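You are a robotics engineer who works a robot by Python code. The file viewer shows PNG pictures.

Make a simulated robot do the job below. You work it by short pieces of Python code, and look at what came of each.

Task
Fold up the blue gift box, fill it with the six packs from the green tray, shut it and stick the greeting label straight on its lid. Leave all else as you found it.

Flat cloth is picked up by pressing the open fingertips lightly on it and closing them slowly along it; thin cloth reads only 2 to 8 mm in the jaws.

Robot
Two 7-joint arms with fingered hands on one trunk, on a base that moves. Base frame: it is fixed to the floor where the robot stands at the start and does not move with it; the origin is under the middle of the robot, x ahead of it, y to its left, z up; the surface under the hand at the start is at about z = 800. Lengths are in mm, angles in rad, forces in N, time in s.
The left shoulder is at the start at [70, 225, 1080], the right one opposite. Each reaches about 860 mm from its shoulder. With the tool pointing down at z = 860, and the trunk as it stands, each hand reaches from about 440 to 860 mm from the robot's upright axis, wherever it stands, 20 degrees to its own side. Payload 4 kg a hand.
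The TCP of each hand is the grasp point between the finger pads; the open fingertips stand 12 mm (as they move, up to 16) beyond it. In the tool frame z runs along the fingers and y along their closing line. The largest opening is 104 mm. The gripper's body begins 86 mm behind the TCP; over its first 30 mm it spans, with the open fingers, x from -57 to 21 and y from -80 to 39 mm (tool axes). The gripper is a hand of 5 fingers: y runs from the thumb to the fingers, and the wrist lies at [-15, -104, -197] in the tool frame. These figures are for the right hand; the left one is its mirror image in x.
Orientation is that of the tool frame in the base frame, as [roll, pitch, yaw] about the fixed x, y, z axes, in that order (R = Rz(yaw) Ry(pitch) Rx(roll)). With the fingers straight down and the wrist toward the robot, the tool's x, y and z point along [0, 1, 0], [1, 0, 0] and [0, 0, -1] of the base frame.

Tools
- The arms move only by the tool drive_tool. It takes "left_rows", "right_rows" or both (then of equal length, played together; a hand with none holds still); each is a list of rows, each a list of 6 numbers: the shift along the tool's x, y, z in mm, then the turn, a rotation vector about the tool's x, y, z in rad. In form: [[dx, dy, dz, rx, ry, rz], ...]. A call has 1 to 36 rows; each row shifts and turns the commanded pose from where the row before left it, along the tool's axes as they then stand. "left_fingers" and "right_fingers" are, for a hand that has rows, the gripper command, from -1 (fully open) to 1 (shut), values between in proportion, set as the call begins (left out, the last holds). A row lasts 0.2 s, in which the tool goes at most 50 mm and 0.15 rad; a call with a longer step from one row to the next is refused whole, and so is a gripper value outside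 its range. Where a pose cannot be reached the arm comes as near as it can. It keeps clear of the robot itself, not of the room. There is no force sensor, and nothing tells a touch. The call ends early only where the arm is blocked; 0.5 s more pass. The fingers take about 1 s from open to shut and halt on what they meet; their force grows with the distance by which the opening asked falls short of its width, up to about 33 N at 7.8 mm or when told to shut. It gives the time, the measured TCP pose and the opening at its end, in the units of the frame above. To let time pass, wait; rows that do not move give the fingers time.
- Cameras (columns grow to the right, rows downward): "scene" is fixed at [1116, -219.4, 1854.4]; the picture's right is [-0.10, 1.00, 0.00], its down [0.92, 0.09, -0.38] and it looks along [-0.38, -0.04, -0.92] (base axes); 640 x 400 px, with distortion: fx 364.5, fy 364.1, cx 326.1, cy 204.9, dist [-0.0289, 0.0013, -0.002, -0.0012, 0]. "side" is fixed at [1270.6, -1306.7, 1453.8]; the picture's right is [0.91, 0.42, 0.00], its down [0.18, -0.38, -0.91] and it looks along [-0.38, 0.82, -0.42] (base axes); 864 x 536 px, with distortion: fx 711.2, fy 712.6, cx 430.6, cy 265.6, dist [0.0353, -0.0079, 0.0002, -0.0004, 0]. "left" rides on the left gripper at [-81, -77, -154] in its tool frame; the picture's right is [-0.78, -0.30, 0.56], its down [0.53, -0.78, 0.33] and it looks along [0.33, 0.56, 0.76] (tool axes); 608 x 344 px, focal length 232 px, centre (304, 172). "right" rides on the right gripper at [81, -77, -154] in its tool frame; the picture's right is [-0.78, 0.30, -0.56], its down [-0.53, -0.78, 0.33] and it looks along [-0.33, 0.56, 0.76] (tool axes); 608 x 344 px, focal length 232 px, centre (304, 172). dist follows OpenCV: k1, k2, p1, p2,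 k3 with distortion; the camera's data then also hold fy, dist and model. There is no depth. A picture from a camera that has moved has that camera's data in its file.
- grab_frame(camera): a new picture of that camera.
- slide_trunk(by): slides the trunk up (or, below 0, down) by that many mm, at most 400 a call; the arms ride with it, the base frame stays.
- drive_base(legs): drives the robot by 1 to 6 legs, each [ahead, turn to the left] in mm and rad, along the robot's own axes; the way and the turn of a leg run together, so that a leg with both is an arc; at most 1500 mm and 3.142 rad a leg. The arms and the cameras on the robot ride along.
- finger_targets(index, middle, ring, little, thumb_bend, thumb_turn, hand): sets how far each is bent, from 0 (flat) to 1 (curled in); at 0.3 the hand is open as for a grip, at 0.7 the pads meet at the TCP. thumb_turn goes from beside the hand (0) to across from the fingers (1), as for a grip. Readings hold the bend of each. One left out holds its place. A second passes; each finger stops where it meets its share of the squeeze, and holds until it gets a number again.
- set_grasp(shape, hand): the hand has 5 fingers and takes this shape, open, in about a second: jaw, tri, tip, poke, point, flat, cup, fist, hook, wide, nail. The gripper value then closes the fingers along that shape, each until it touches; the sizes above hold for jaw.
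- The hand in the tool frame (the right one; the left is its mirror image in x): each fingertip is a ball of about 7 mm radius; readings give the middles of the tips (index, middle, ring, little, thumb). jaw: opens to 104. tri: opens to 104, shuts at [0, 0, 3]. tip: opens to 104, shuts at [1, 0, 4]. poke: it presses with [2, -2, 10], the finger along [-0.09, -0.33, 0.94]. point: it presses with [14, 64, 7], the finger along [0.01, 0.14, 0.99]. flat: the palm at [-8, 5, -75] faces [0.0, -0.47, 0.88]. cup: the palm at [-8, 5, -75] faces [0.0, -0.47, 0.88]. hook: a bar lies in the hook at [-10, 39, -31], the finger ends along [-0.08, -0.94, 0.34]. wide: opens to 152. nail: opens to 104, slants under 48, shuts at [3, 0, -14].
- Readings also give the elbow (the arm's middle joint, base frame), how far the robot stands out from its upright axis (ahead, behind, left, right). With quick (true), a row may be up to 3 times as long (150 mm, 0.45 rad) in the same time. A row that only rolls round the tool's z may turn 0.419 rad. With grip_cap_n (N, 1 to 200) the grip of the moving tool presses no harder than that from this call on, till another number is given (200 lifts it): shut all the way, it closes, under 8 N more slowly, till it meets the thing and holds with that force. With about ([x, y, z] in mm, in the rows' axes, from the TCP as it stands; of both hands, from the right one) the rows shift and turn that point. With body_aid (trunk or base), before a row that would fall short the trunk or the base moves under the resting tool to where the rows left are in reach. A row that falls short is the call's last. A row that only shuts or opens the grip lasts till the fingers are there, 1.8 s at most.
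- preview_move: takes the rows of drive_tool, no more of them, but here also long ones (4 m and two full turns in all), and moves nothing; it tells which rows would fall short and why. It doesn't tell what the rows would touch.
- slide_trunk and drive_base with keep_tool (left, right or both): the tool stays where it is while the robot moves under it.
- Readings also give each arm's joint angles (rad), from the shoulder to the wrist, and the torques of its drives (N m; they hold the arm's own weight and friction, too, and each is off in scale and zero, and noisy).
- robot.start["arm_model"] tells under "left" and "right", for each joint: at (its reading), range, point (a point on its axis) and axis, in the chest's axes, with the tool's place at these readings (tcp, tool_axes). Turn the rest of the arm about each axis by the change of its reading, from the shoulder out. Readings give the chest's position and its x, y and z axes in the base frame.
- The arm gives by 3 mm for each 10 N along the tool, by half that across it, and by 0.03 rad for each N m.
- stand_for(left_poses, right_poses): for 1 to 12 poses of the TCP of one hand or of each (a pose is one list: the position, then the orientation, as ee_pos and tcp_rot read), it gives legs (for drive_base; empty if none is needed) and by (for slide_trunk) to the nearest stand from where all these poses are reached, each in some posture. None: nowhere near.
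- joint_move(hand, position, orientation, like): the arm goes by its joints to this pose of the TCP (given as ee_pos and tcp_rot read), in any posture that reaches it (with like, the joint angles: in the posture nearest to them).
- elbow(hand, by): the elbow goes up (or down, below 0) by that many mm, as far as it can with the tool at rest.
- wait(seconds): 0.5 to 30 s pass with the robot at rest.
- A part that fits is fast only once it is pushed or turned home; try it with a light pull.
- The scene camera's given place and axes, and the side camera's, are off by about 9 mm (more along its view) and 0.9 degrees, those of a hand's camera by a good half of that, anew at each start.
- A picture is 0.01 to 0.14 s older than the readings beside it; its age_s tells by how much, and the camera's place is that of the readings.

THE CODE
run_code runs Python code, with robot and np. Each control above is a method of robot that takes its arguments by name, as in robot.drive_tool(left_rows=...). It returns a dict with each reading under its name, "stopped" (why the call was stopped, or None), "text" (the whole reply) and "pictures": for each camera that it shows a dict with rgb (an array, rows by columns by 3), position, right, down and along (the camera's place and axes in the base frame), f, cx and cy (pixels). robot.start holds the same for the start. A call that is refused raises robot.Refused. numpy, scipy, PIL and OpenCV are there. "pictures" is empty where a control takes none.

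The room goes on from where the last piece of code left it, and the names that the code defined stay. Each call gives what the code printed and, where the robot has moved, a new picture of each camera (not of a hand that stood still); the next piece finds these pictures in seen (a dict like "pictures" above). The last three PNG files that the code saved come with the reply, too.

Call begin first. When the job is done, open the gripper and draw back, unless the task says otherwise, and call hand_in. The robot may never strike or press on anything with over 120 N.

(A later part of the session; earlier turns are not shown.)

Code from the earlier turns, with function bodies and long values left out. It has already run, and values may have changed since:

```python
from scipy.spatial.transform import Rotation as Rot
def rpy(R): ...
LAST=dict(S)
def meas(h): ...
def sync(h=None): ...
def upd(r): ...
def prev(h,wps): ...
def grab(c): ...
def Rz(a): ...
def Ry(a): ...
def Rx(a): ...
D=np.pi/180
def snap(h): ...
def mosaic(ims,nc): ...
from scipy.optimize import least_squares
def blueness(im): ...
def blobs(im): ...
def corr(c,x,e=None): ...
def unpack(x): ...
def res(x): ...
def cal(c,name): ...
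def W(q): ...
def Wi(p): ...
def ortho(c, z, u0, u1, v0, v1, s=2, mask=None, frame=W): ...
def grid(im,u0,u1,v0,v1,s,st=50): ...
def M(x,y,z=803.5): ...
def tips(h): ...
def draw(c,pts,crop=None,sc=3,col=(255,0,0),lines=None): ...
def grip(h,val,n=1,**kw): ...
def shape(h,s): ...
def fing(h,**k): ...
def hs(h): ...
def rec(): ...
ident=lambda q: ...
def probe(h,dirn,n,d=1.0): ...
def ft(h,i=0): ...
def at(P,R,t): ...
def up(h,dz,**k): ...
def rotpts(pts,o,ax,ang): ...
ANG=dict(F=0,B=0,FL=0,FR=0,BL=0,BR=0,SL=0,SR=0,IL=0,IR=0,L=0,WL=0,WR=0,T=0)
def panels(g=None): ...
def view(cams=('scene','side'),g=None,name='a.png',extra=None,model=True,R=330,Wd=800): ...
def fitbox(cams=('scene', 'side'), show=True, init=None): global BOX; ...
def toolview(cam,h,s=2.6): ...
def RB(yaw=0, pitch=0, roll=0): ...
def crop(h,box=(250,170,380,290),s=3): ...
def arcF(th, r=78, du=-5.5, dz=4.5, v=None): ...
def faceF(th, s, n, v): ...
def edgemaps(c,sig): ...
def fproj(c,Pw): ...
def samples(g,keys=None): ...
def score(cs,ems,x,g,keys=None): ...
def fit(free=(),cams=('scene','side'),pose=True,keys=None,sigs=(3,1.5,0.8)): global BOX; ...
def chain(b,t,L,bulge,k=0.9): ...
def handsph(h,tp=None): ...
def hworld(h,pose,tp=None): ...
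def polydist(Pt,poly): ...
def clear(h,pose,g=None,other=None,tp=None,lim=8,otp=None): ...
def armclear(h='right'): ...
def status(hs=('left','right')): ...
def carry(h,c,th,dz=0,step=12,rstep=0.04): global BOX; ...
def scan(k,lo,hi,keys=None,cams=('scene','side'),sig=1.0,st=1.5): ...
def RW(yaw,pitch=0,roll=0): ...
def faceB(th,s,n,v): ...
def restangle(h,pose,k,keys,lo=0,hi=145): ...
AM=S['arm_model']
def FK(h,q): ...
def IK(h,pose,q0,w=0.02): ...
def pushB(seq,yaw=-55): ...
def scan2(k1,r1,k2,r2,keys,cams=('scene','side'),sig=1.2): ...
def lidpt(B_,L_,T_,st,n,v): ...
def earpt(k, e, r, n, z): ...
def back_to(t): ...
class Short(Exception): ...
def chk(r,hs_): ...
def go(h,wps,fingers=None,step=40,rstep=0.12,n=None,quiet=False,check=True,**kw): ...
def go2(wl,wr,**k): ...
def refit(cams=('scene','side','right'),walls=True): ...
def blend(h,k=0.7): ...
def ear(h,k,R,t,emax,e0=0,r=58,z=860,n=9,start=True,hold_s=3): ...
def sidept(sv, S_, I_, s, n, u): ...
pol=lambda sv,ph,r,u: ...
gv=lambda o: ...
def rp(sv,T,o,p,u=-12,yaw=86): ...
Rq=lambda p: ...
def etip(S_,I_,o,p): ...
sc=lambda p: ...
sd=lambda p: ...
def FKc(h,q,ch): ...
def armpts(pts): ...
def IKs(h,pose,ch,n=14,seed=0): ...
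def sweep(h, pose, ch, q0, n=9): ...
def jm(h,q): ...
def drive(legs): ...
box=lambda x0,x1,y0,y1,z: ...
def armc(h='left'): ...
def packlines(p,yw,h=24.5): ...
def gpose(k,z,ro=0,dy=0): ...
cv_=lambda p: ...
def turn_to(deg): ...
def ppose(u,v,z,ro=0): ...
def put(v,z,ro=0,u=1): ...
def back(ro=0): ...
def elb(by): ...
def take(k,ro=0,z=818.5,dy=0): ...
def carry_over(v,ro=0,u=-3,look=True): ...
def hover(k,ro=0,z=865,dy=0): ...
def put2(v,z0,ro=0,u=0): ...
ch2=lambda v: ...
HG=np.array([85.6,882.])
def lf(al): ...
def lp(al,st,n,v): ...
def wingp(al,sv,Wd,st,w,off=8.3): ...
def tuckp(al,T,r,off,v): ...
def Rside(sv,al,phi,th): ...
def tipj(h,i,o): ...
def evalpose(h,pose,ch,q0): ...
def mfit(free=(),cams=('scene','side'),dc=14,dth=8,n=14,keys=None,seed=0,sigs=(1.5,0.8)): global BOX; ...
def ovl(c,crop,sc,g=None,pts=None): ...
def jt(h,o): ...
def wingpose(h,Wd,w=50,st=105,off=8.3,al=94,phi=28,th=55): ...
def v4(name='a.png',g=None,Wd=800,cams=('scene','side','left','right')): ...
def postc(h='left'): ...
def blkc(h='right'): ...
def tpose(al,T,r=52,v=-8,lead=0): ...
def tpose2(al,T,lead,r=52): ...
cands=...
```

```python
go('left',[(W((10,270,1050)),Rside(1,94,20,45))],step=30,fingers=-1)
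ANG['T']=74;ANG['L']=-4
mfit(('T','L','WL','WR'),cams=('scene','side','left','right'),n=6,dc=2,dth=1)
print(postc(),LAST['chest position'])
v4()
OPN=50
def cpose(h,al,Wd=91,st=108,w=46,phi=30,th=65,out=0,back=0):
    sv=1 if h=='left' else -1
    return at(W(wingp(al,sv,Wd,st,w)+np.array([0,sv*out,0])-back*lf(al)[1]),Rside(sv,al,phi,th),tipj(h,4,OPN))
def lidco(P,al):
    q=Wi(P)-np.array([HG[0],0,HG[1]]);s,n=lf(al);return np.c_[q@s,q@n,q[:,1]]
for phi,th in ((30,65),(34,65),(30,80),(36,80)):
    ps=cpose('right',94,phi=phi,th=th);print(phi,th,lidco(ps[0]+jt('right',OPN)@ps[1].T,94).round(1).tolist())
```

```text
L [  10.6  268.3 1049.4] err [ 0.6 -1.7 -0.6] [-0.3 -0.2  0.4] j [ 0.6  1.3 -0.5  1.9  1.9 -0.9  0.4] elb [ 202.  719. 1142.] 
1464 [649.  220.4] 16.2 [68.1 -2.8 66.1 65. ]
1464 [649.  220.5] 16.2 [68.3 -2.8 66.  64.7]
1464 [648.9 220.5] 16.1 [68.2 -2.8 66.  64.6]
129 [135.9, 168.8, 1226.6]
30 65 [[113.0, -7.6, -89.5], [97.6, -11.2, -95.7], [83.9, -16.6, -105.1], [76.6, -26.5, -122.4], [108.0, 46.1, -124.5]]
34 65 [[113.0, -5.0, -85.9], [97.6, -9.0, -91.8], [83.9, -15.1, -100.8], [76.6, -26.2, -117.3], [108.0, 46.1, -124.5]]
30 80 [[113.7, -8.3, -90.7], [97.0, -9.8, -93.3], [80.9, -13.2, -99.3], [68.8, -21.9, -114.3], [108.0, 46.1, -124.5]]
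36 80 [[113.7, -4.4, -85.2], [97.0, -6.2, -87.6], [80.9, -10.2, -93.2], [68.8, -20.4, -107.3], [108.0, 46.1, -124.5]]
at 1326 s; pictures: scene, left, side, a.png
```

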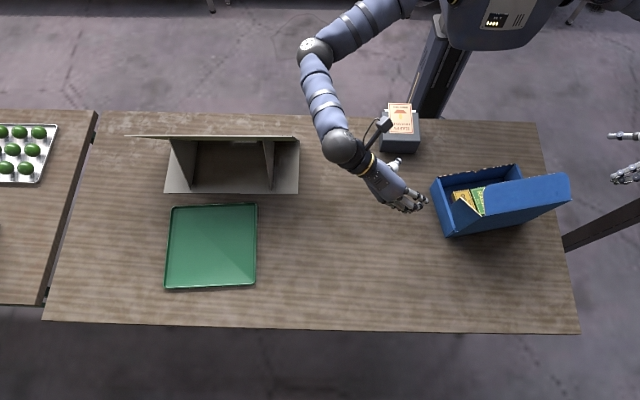

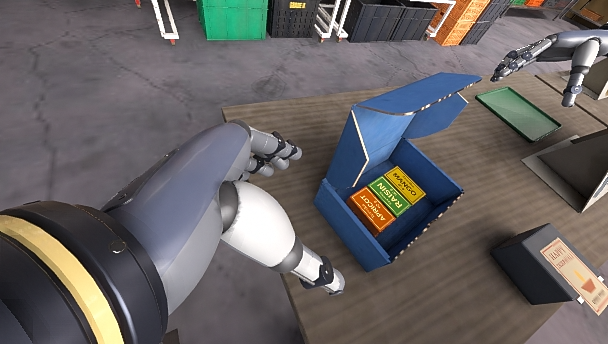

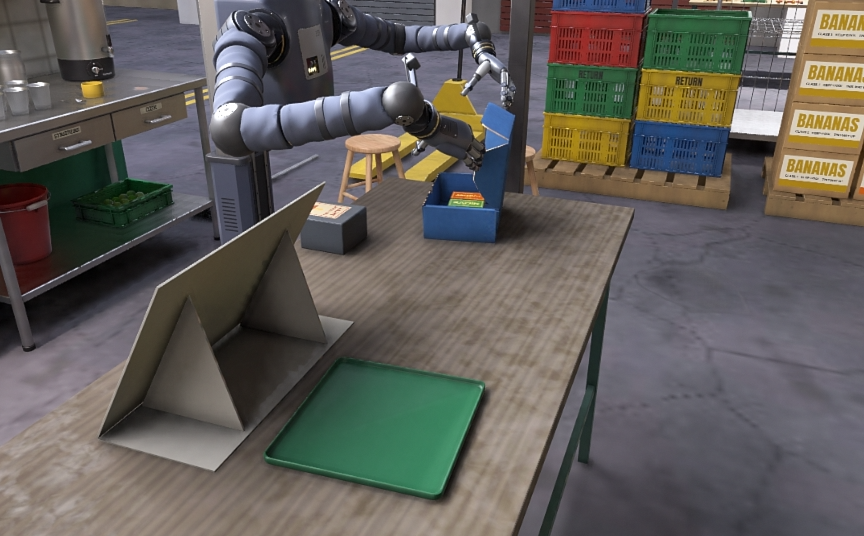

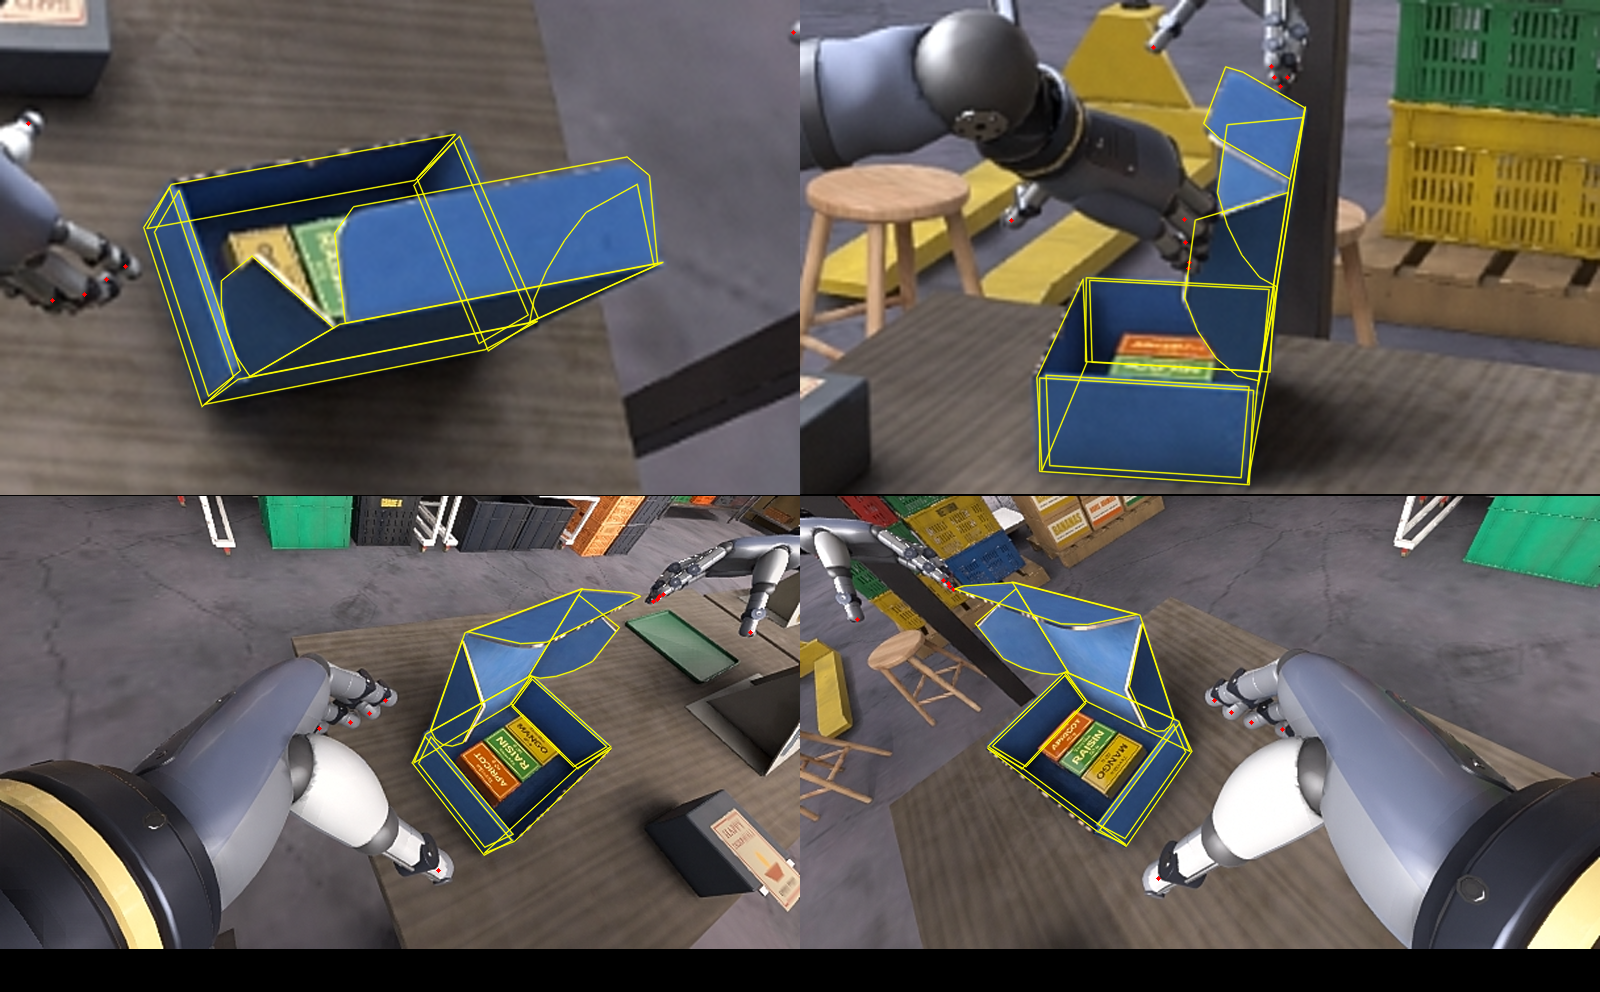

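```python
ANG['T']=71
ch=(*LAST['chest position'],LAST['robot x, y, heading'][2]/D)
def cp(h,al,**k):
    return cpose(h,al,**{**dict(Wd=93,st=110-(96-al)*0.08,w=46,phi=30,th=62),**k})
for h in ('left','right'):
    q=np.array(LAST[h+'_joint angles']);wk='WL' if h=='left' else 'WR'
    for al,out,Wd in ((96,45,66),(96,22,66),(96,0,93),(80,0,93),(65,0,93),(50,0,93),(35,0,93)):
        ps=cp(h,al,out=out,back=5 if out else 0);q,t,e=evalpose(h,ps,ch,q)
        print(h,al,out,t,q.round(1),e,clear(h,ps,g={'L':93-al,wk:Wd},tp=jt(h,OPN),lim=5))
    prev(h,[cp(h,96,out=60,back=6),cp(h,96)]+[cp(h,a) for a in (80,65,50,35)])
```

```text
left 96 45 e0 brd 818 post 158 blk 475 tab 191 [ 0.8  0.7 -0.7  1.3  2.  -1.1  0.2] [ 330.  632. 1049.] {}
left 96 22 e0 brd 818 post 172 blk 475 tab 189 [ 0.8  0.7 -0.7  1.4  1.9 -1.1  0.2] [ 339.  624. 1047.] {'L:i3': 4, 'WL:t3': 0}
left 96 0 e0 brd 818 post 185 blk 474 tab 186 [ 0.8  0.7 -0.7  1.4  1.9 -1.   0.3] [ 344.  618. 1044.] {'L:i3': -1, 'L:m3': 3, 'WL:t3': 0}
left 80 0 e0 brd 818 post 197 blk 475 tab 171 [ 0.6  0.7 -0.7  1.6  1.8 -0.8  0.1] [ 302.  633. 1029.] {'L:i3': -1, 'L:m3': 3, 'WL:t3': 0}
left 65 0 e0 brd 814 post 216 blk 474 tab 155 [ 0.5  0.8 -0.6  1.8  1.8 -0.7 -0.1] [ 264.  637. 1013.] {'L:i3': -1, 'L:m3': 3, 'WL:t3': 0}
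left 50 0 e0 brd 807 post 240 blk 452 tab 132 [ 0.3  0.7 -0.5  1.9  1.8 -0.6 -0.5] [226. 626. 990.] {'L:i3': -1, 'L:m3': 3, 'WL:t3': 0}
left 35 0 e0 brd 803 post 263 blk 434 tab 98 [ 0.1  0.6 -0.4  1.9  1.9 -0.6 -0.9] [189. 591. 956.] {'L:i3': -1, 'L:m3': 3, 'WL:t3': 0}
every row is in reach
left fingertips at the last pose, as now bent (base frame): [[642.0, 294.0, 971.0], [654.0, 304.0, 965.0], [666.0, 317.0, 962.0], [667.0, 342.0, 967.0], [573.0, 339.0, 886.0]]
right 96 45 e0 brd 170 post 851 blk 171 tab 223 [ 1.1  0.4 -0.7  0.6  2.  -1.6 -0.2] [ 531. -126. 1102.] {}
right 96 22 e0 brd 173 post 851 blk 161 tab 223 [ 1.1  0.4 -0.7  0.7  2.  -1.5 -0.2] [ 527. -126. 1092.] {'L:i3': 4, 'WR:t3': 0}
right 96 0 e0 brd 170 post 852 blk 149 tab 223 [ 1.   0.4 -0.7  0.8  2.  -1.5 -0.1] [ 520. -131. 1081.] {'L:i3': -1, 'L:m3': 3, 'WR:t3': 0}
right 80 0 e0 brd 142 post 853 blk 124 tab 186 [ 0.8  0.6 -0.6  1.1  2.  -1.3 -0.3] [ 479. -176. 1044.] {'L:i3': -1, 'L:m3': 3, 'WR:t3': 0}
right 65 0 e0 brd 136 post 853 blk 112 tab 159 [ 0.6  0.6 -0.5  1.3  2.  -1.2 -0.5] [ 440. -199. 1017.] {'L:i3': -1, 'L:m3': 3, 'WR:t3': 0}
right 50 0 e0 brd 138 post 853 blk 90 tab 133 [ 0.5  0.6 -0.4  1.5  2.  -1.1 -0.8] [ 401. -207.  991.] {'L:i3': -1, 'L:m3': 3, 'WR:t3': 0}
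right 35 0 e0 brd 146 post 853 blk 58 tab 108 [ 0.3  0.6 -0.3  1.5  2.1 -1.1 -1.1] [ 368. -199.  966.] {'L:i3': -1, 'L:m3': 3, 'WR:t3': 0}
every row is in reach
right fingertips at the last pose, as now bent (base frame): [[683.0, 151.0, 969.0], [699.0, 149.0, 963.0], [715.0, 144.0, 961.0], [728.0, 125.0, 964.0], [648.0, 76.0, 883.0]]
at 1328 s; pictures: scene, side
```

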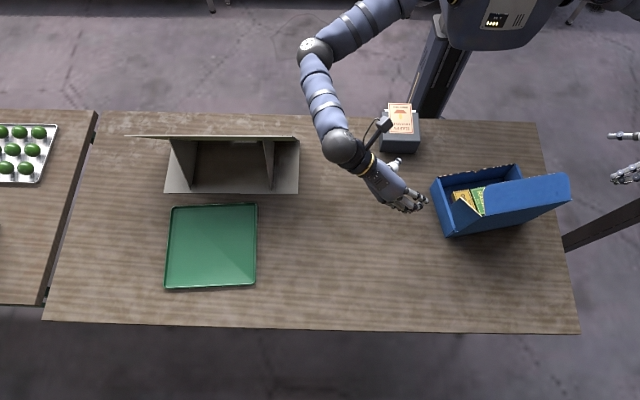

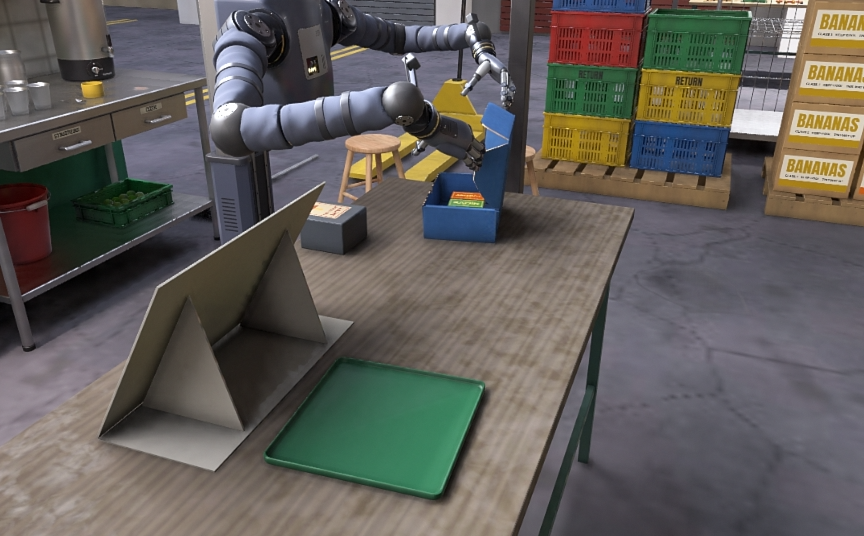

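```python
go2([cp('left',96,out=75,back=6),cp('left',96,out=30,back=6)],[cp('right',96,out=75,back=6),cp('right',96,out=30,back=6)],step=25,lf=gv(OPN),rf=gv(OPN))
hs('left');hs('right')
for h in ('left','right'): print(h,lidco(tips(h),96).round(1).tolist())
print(postc(),blkc())
v4()
```

```text
L [ 86.7 137.8 993.8] err [ 0.7 -1.4 -0.2] [-0.2 -0.1  0.2] j [ 0.8  0.7 -0.7  1.3  1.9 -1.1  0.2] elb [ 336.  621. 1044.] 
R [  85.1 -140.2  991.5] err [-0.9 -1.  -2.5] [-0.2 -0.1  0.1] j [ 1.1  0.4 -0.7  0.6  2.  -1.5 -0.2] elb [ 529. -124. 1097.] board 175
left jaw 49.1 [0.51, 0.51, 0.51, 0.51, 0.51, 1.0] [[-6.1, 31.7, 4.3], [11.4, 32.6, 4.1], [28.2, 32.9, -0.1], [42.4, 34.1, -11.8], [-0.1, -33.4, 2.7]]
right jaw 49.2 [0.51, 0.51, 0.51, 0.51, 0.5, 1.0] [[6.3, 32.5, 4.1], [-11.0, 32.7, 3.9], [-27.9, 33.0, -0.2], [-42.1, 34.8, -12.5], [0.1, -31.9, 3.3]]
left [[114.8, -13.5, 116.2], [99.4, -18.5, 123.0], [86.5, -24.6, 132.9], [79.4, -34.1, 147.0], [110.0, 40.8, 152.3]]
right [[112.4, -12.9, -118.2], [97.3, -17.2, -125.3], [84.3, -23.3, -135.2], [77.7, -33.7, -149.5], [107.4, 41.0, -153.6]]
169 166
at 1332 s; pictures: scene, right, left, side, a.png
```

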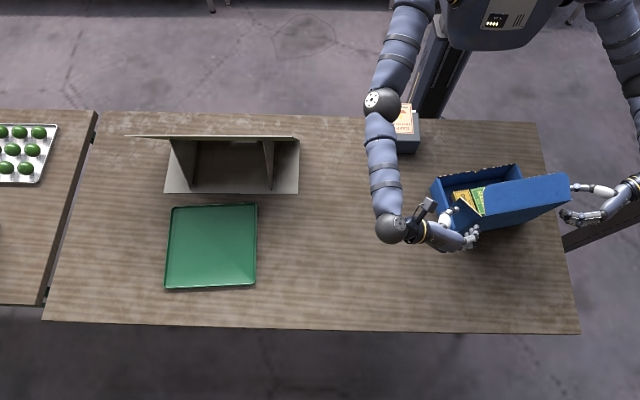

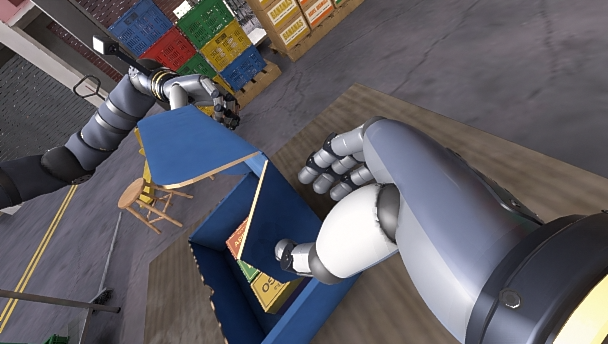

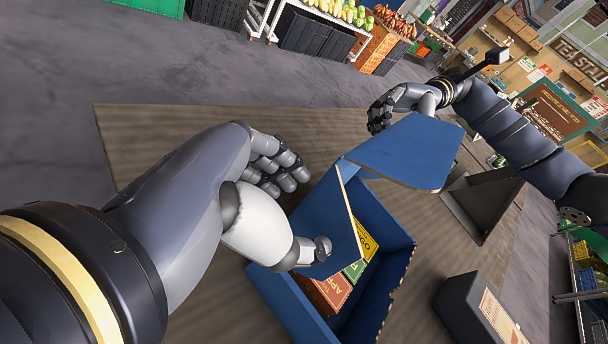

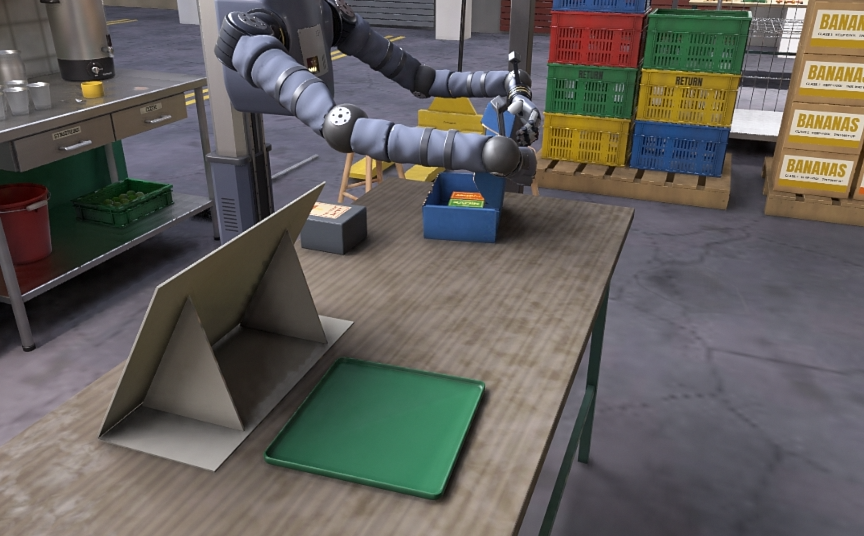

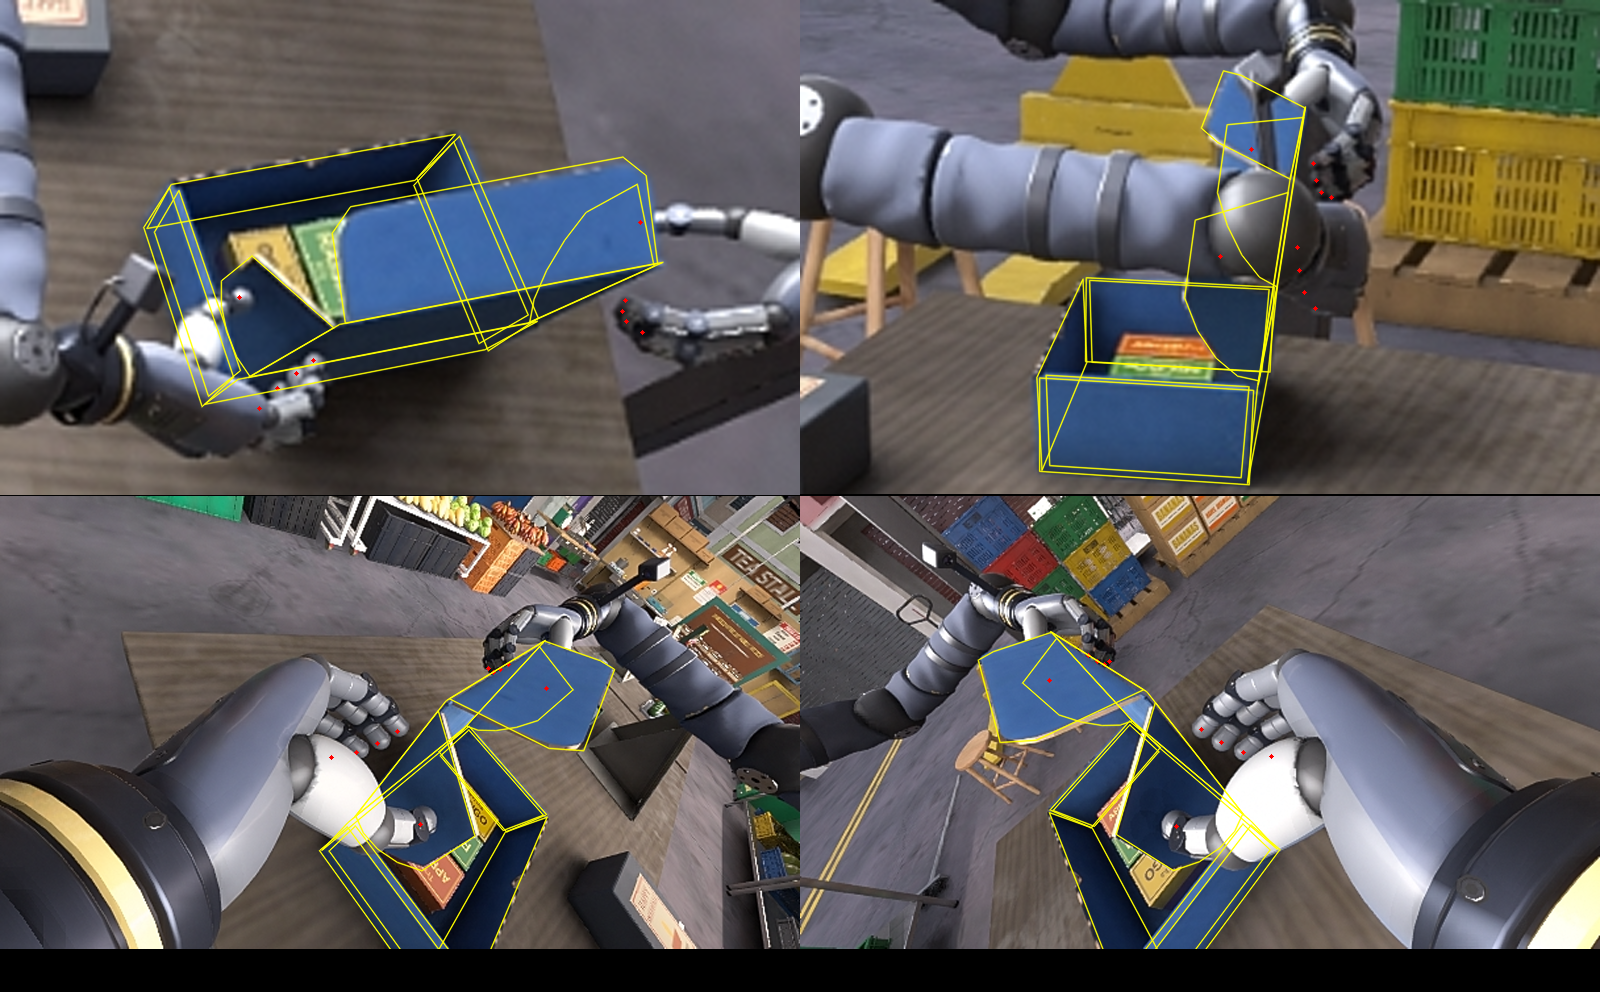

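```python
both=lambda L,**k:go2([cp('left',a,**kk) for a,kk in L],[cp('right',a,**kk) for a,kk in L],**k)
both([(96,dict(out=15,back=4)),(96,dict(out=0,back=1)),(90,{}),(83,{}),(76,{})],step=6,rstep=0.05)
for h in ('left','right'): print(h,lidco(tips(h),76).round(1).tolist())
print(postc(),blkc())
ANG.update(L=17,WL=90,WR=90)
mfit(('L','WL','WR'),cams=('scene','side','left','right'),n=5,dc=3,dth=1)
v4()
```

```text
L [ 42.8 107.9 985.2] err [ 0.6 -1.3  0.8] [ 0.  -0.2  0.1] j [ 0.6  0.7 -0.6  1.7  1.8 -0.8  0.1] elb [ 294.  630. 1024.] 
R [  41.5 -110.3  982.8] err [-0.7 -1.1 -1.6] [ 0.  -0.1  0.1] j [ 0.8  0.6 -0.6  1.2  2.  -1.3 -0.3] elb [ 467. -187. 1038.] board 138
left [[113.9, -7.6, 86.3], [98.6, -12.6, 93.1], [85.9, -17.6, 103.2], [78.7, -28.2, 117.2], [109.3, 47.1, 122.9]]
right [[112.2, -6.4, -88.3], [97.0, -10.8, -95.3], [84.0, -16.9, -105.2], [77.2, -27.2, -119.4], [107.4, 49.0, -124.5]]
203 123
1017 [647.4 219.8] 16.3 [14.5 91.5 87.5]
1017 [647.3 219.8] 16.3 [14.5 91.9 87.2]
1017 [647.5 219.8] 16.3 [14.5 91.6 87.5]
at 1336 s; pictures: scene, right, left, side, a.png
```

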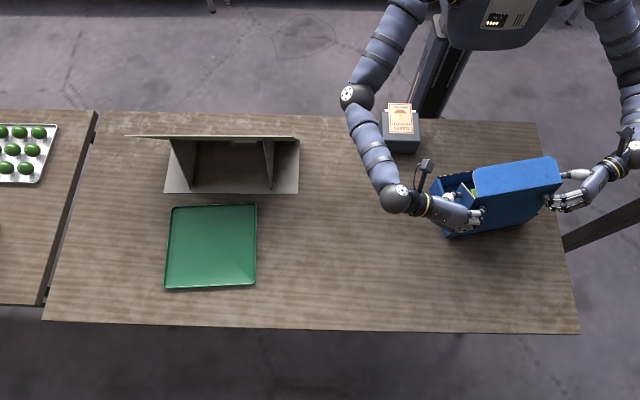

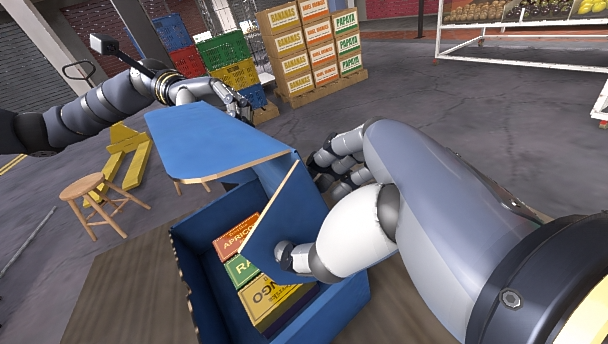

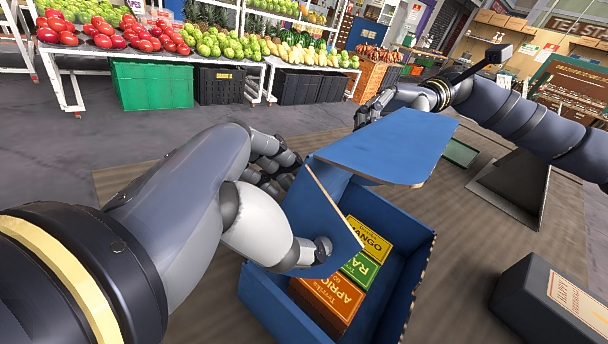

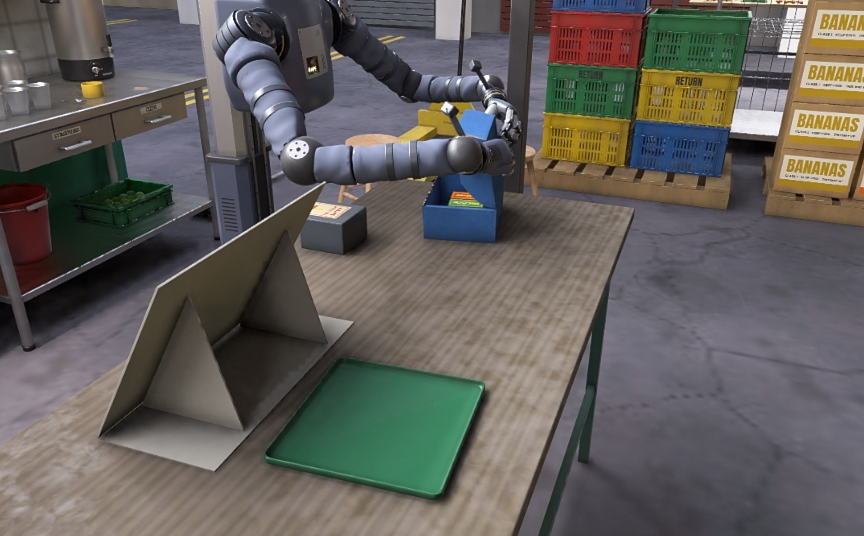

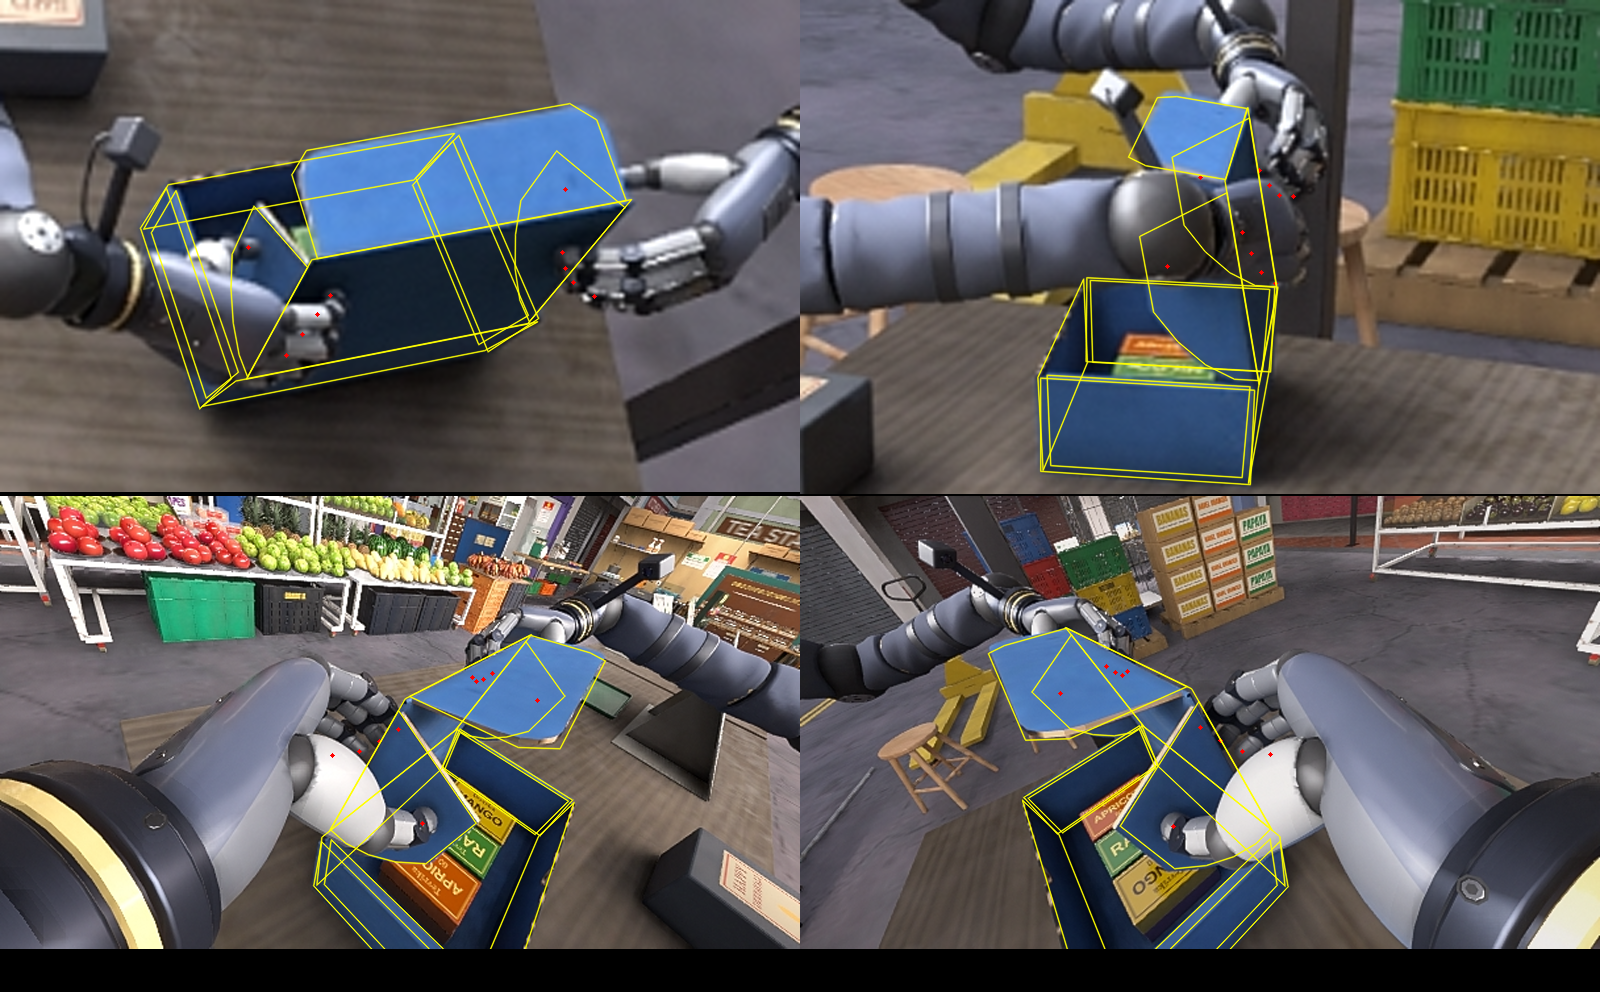

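```python
def both2(als,**k): return go2([cp('left',a,out=0.5) for a in als],[cp('right',a,out=-1.5) for a in als],**k)
both2([76,70,64,58,54],step=6,rstep=0.05)
for h in ('left','right'): print(h,lidco(tips(h),54).round(1).tolist())
print(postc(),blkc())
ANG.update(L=37,WL=90,WR=90)
mfit(('L','WL','WR'),cams=('scene','side','left','right'),n=5,dc=3,dth=1)
v4()
```

```text
L [  7.7 107.3 959.5] err [-0.3 -2.4  0.3] [-0.2 -0.  -0. ] j [ 0.3  0.7 -0.5  1.8  1.8 -0.6 -0.4] elb [234. 630. 993.] 
R [   7.6 -109.7  957.9] err [-0.4 -2.  -1.3] [-0.1 -0.2 -0.2] j [ 0.5  0.6 -0.5  1.4  2.  -1.1 -0.7] elb [ 413. -214. 1008.] board 132
left [[111.9, -6.7, 85.7], [96.5, -11.7, 92.5], [83.7, -16.6, 102.5], [76.5, -27.2, 116.5], [107.2, 48.2, 122.2]]
right [[110.8, -6.4, -87.8], [95.7, -10.7, -94.9], [82.7, -16.8, -104.8], [76.1, -27.1, -119.2], [105.9, 47.9, -123.7]]
236 102
1007 [647.9 219.5] 16.5 [37.  92.8 90.5]
1007 [647.7 219.6] 16.5 [37.  93.  90.3]
1004 [647.9 219.5] 16.6 [37.  93.3 98.1]
at 1338 s; pictures: scene, right, left, side, a.png
```

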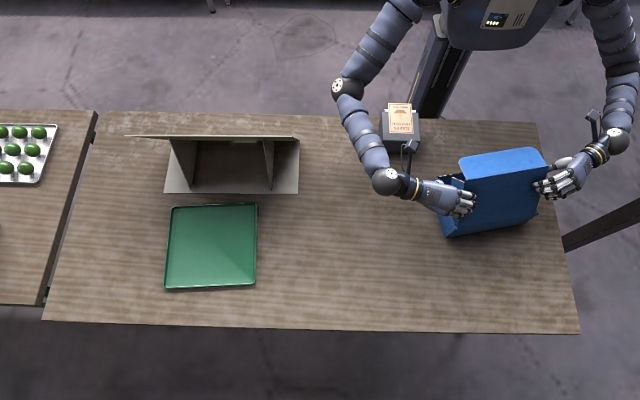

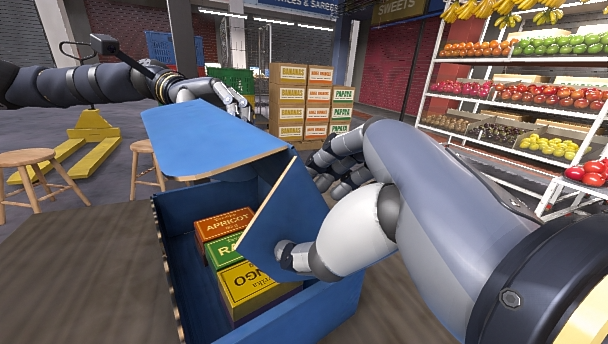

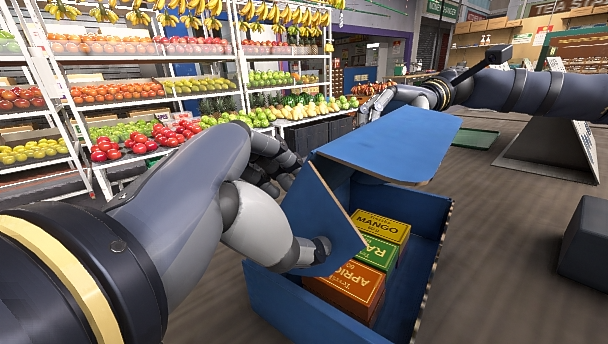

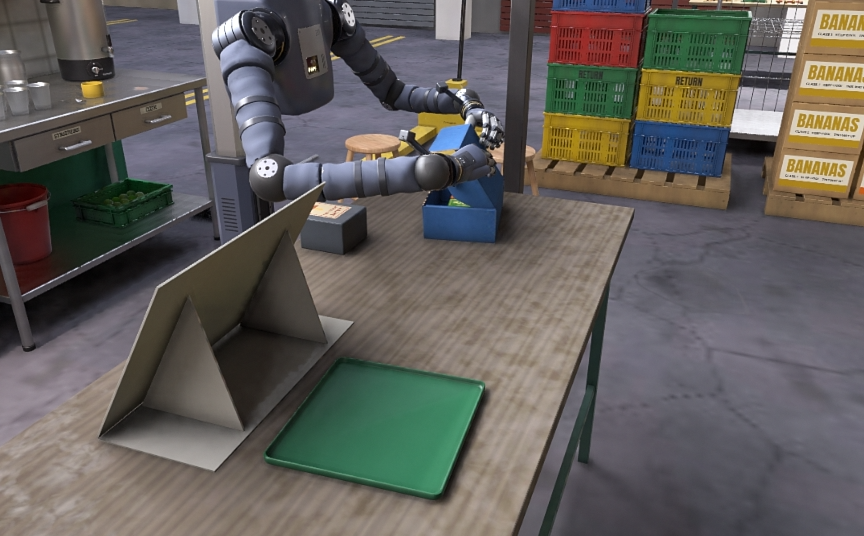

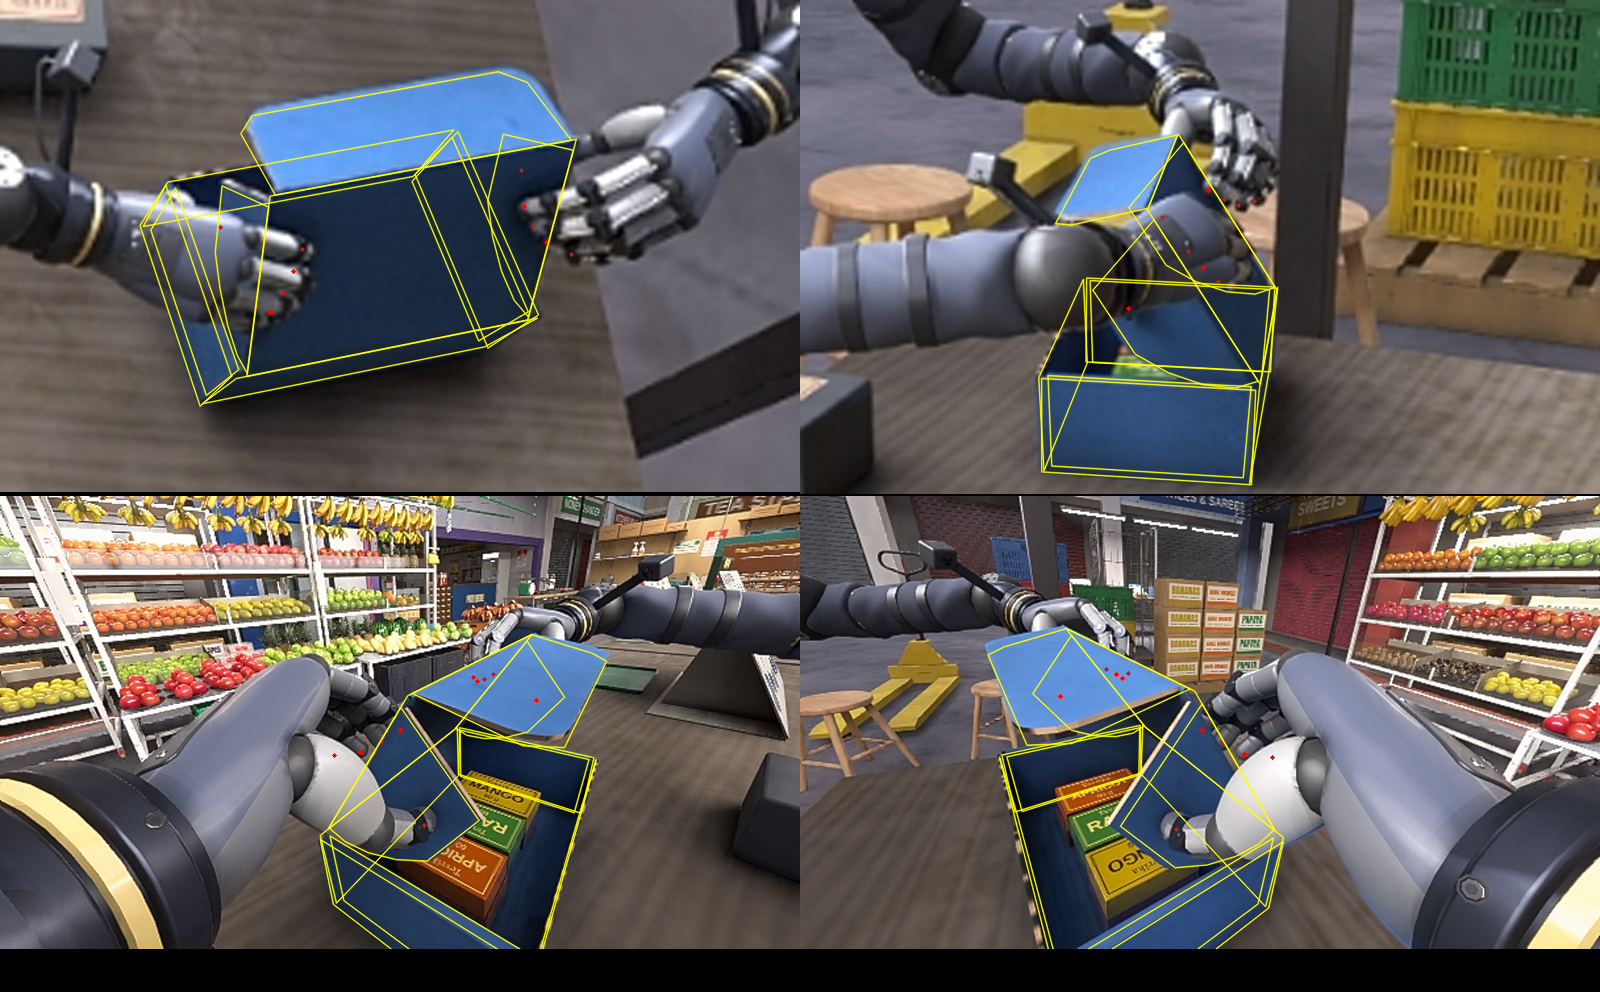

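```python
both2([48,42,36],step=6,rstep=0.05)
for h in ('left','right'): print(h,lidco(tips(h),36).round(1).tolist())
print(postc(),blkc())
ANG.update(L=55,WL=90,WR=90,T=68)
mfit(('L','T'),cams=('scene','side','left','right'),n=5,dc=3,dth=1)
v4()
```

```text
L [-10.4 107.6 930.5] err [ 0.4 -2.1 -0.1] [-0.1  0.   0.2] j [ 0.1  0.6 -0.4  1.9  1.9 -0.6 -0.9] elb [188. 592. 961.] 
R [ -10.1 -110.   929.3] err [ 0.8 -2.3 -1.3] [-0.1  0.1 -0. ] j [ 0.3  0.6 -0.3  1.5  2.1 -1.1 -1.1] elb [ 373. -205.  971.] board 142
left [[109.5, -7.0, 86.1], [94.2, -11.9, 92.9], [81.4, -16.9, 103.0], [74.3, -27.4, 117.0], [105.0, 48.0, 122.5]]
right [[107.5, -6.3, -87.7], [93.6, -11.2, -95.1], [80.6, -17.2, -105.0], [73.8, -27.5, -119.3], [102.8, 47.6, -124.3]]
265 65
998 [646.5 220.1] 16.0 [54.8 65.8]
997 [646.6 220. ] 16.0 [54.8 65.9]
997 [646.7 219.9] 16.0 [54.9 65.6]
at 1341 s; pictures: scene, right, left, side, a.png
```

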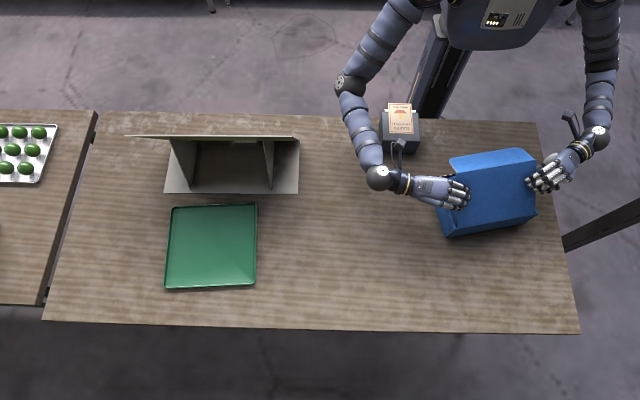

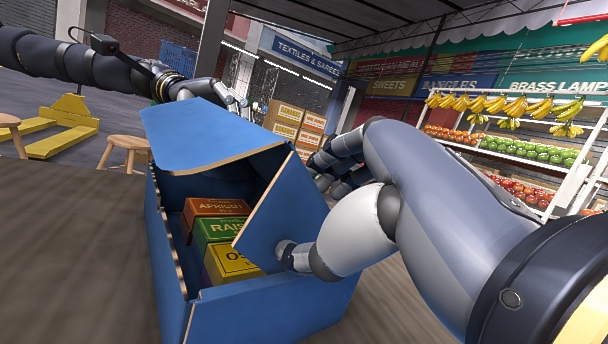

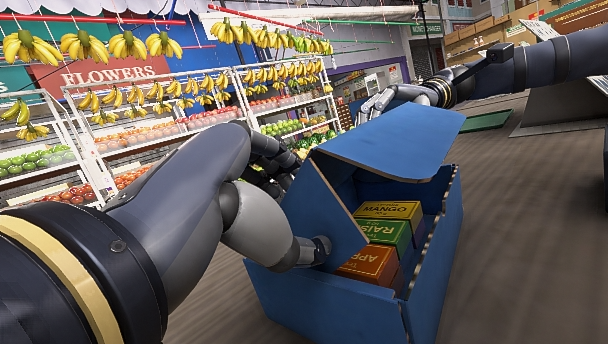

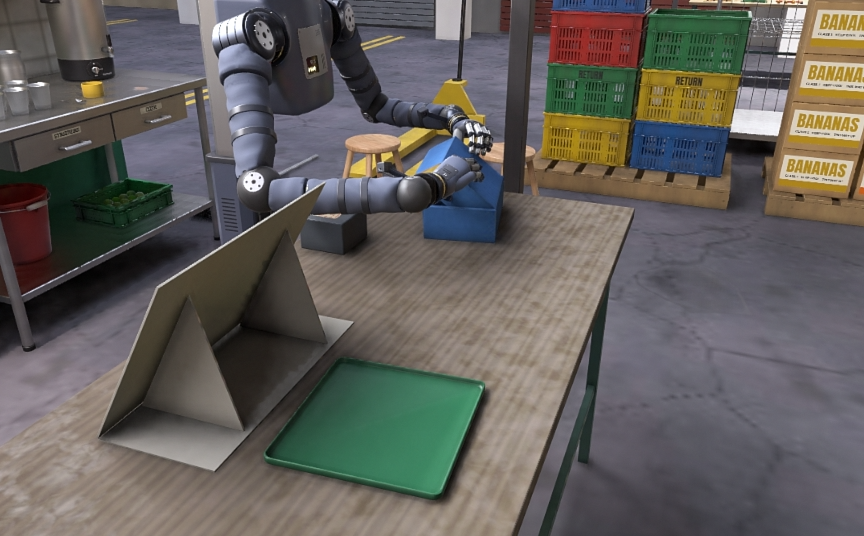

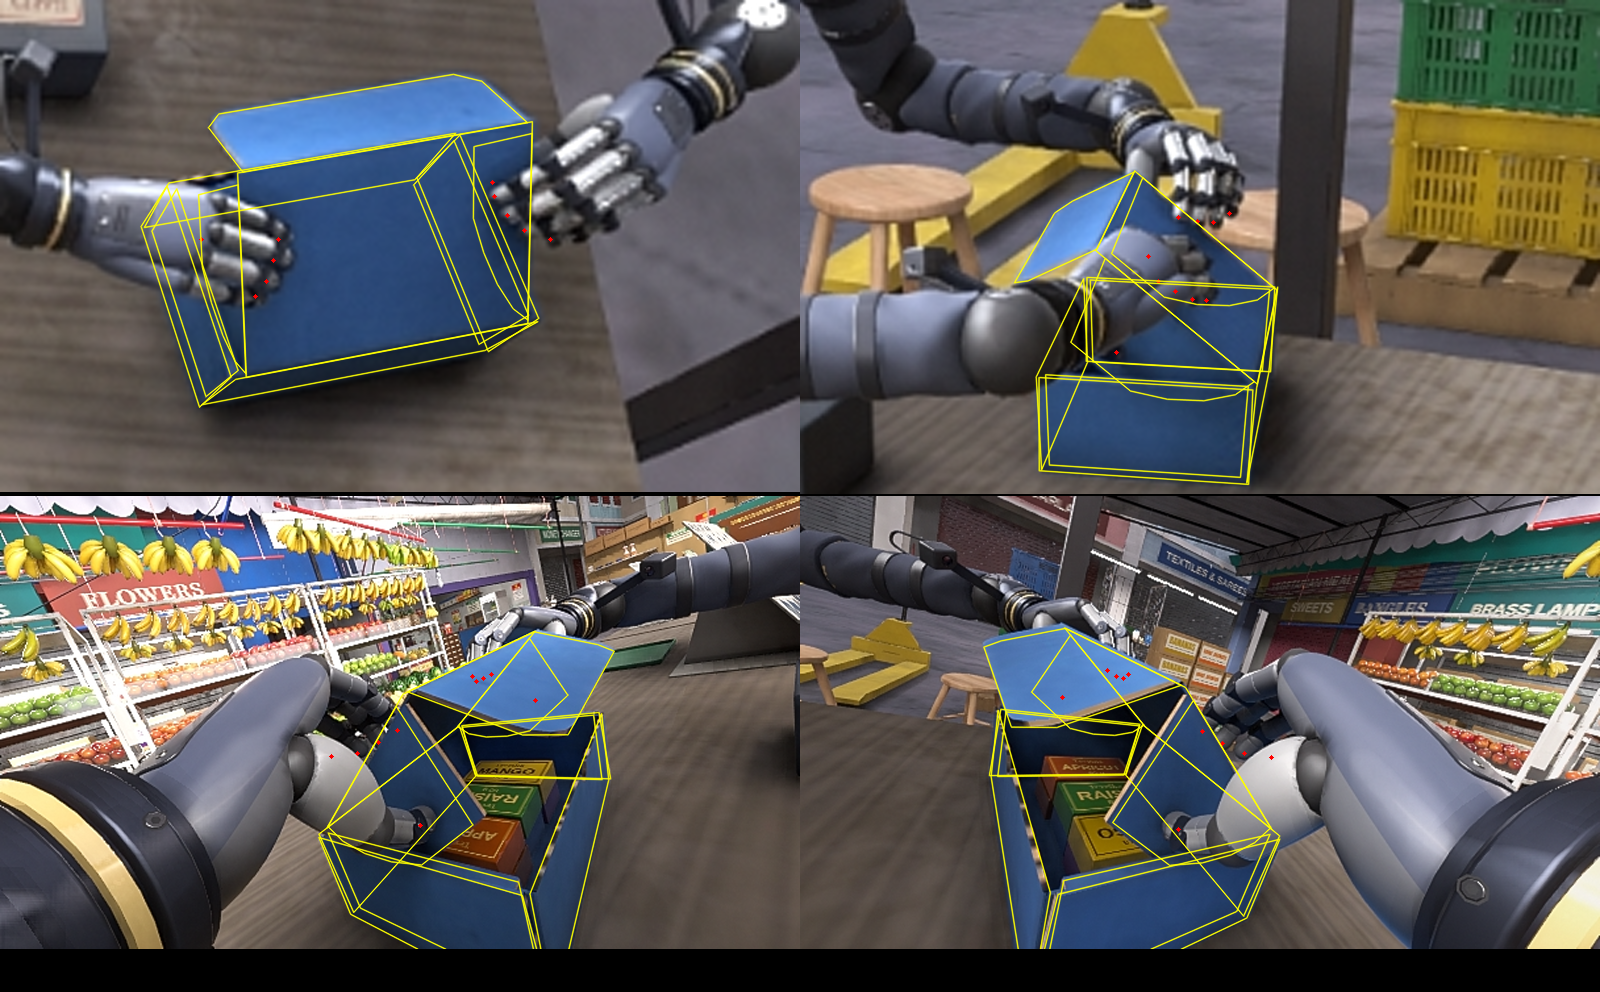

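```python
both([(36,dict(out=7))],step=5,quiet=True)
upd(robot.wait(seconds=8))
both([(42,dict(out=10)),(50,dict(out=14)),(58,dict(out=25,back=6)),(62,dict(out=70,back=15))],step=10,rstep=0.06)
go2([(W((-10,250,1040)),Rside(1,88,22,42))],[(W((-10,-250,1040)),Rside(-1,88,22,42))],step=30)
best=[]
ANG.update(L=45,WL=88,WR=88,T=66)
mfit(('L','T'),cams=('scene','side','left','right'),n=8,dc=2,dth=1)
print(postc(),blkc())
v4()
```

```text
L [ 33.7 177.4 977.2] err [ 1.2 -1.7  0.3] [-0.  -0.3  0.1] j [ 0.4  0.8 -0.4  1.7  2.  -0.8 -0.4] elb [ 232.  654. 1023.] 
R [  33.4 -180.2  976.4] err [ 0.9 -1.1 -0.5] [-0.1 -0.1  0.1] j [ 0.7  0.7 -0.5  1.2  2.1 -1.3 -0.7] elb [ 443. -215. 1034.] board 103
L [ -10.7  248.9 1040.2] err [-0.7 -1.1  0.2] [-0.1 -0.2 -0. ] j [ 0.5  1.3 -0.5  2.   1.8 -0.8  0.4] elb [ 189.  722. 1146.] 
R [ -10.1 -250.8 1038.2] err [-0.1 -0.8 -1.8] [ 0.  -0.1  0.1] j [ 0.8  1.  -0.6  1.5  1.9 -1.3 -0.1] elb [ 418. -298. 1108.] board 78
1206 [644.6 218.1] 15.8 [49.5 66.9]
1206 [644.6 218.1] 15.8 [49.5 66.9]
1206 [644.6 218.2] 15.8 [49.5 67. ]
165 233
at 1355 s; pictures: scene, right, left, side, a.png
```

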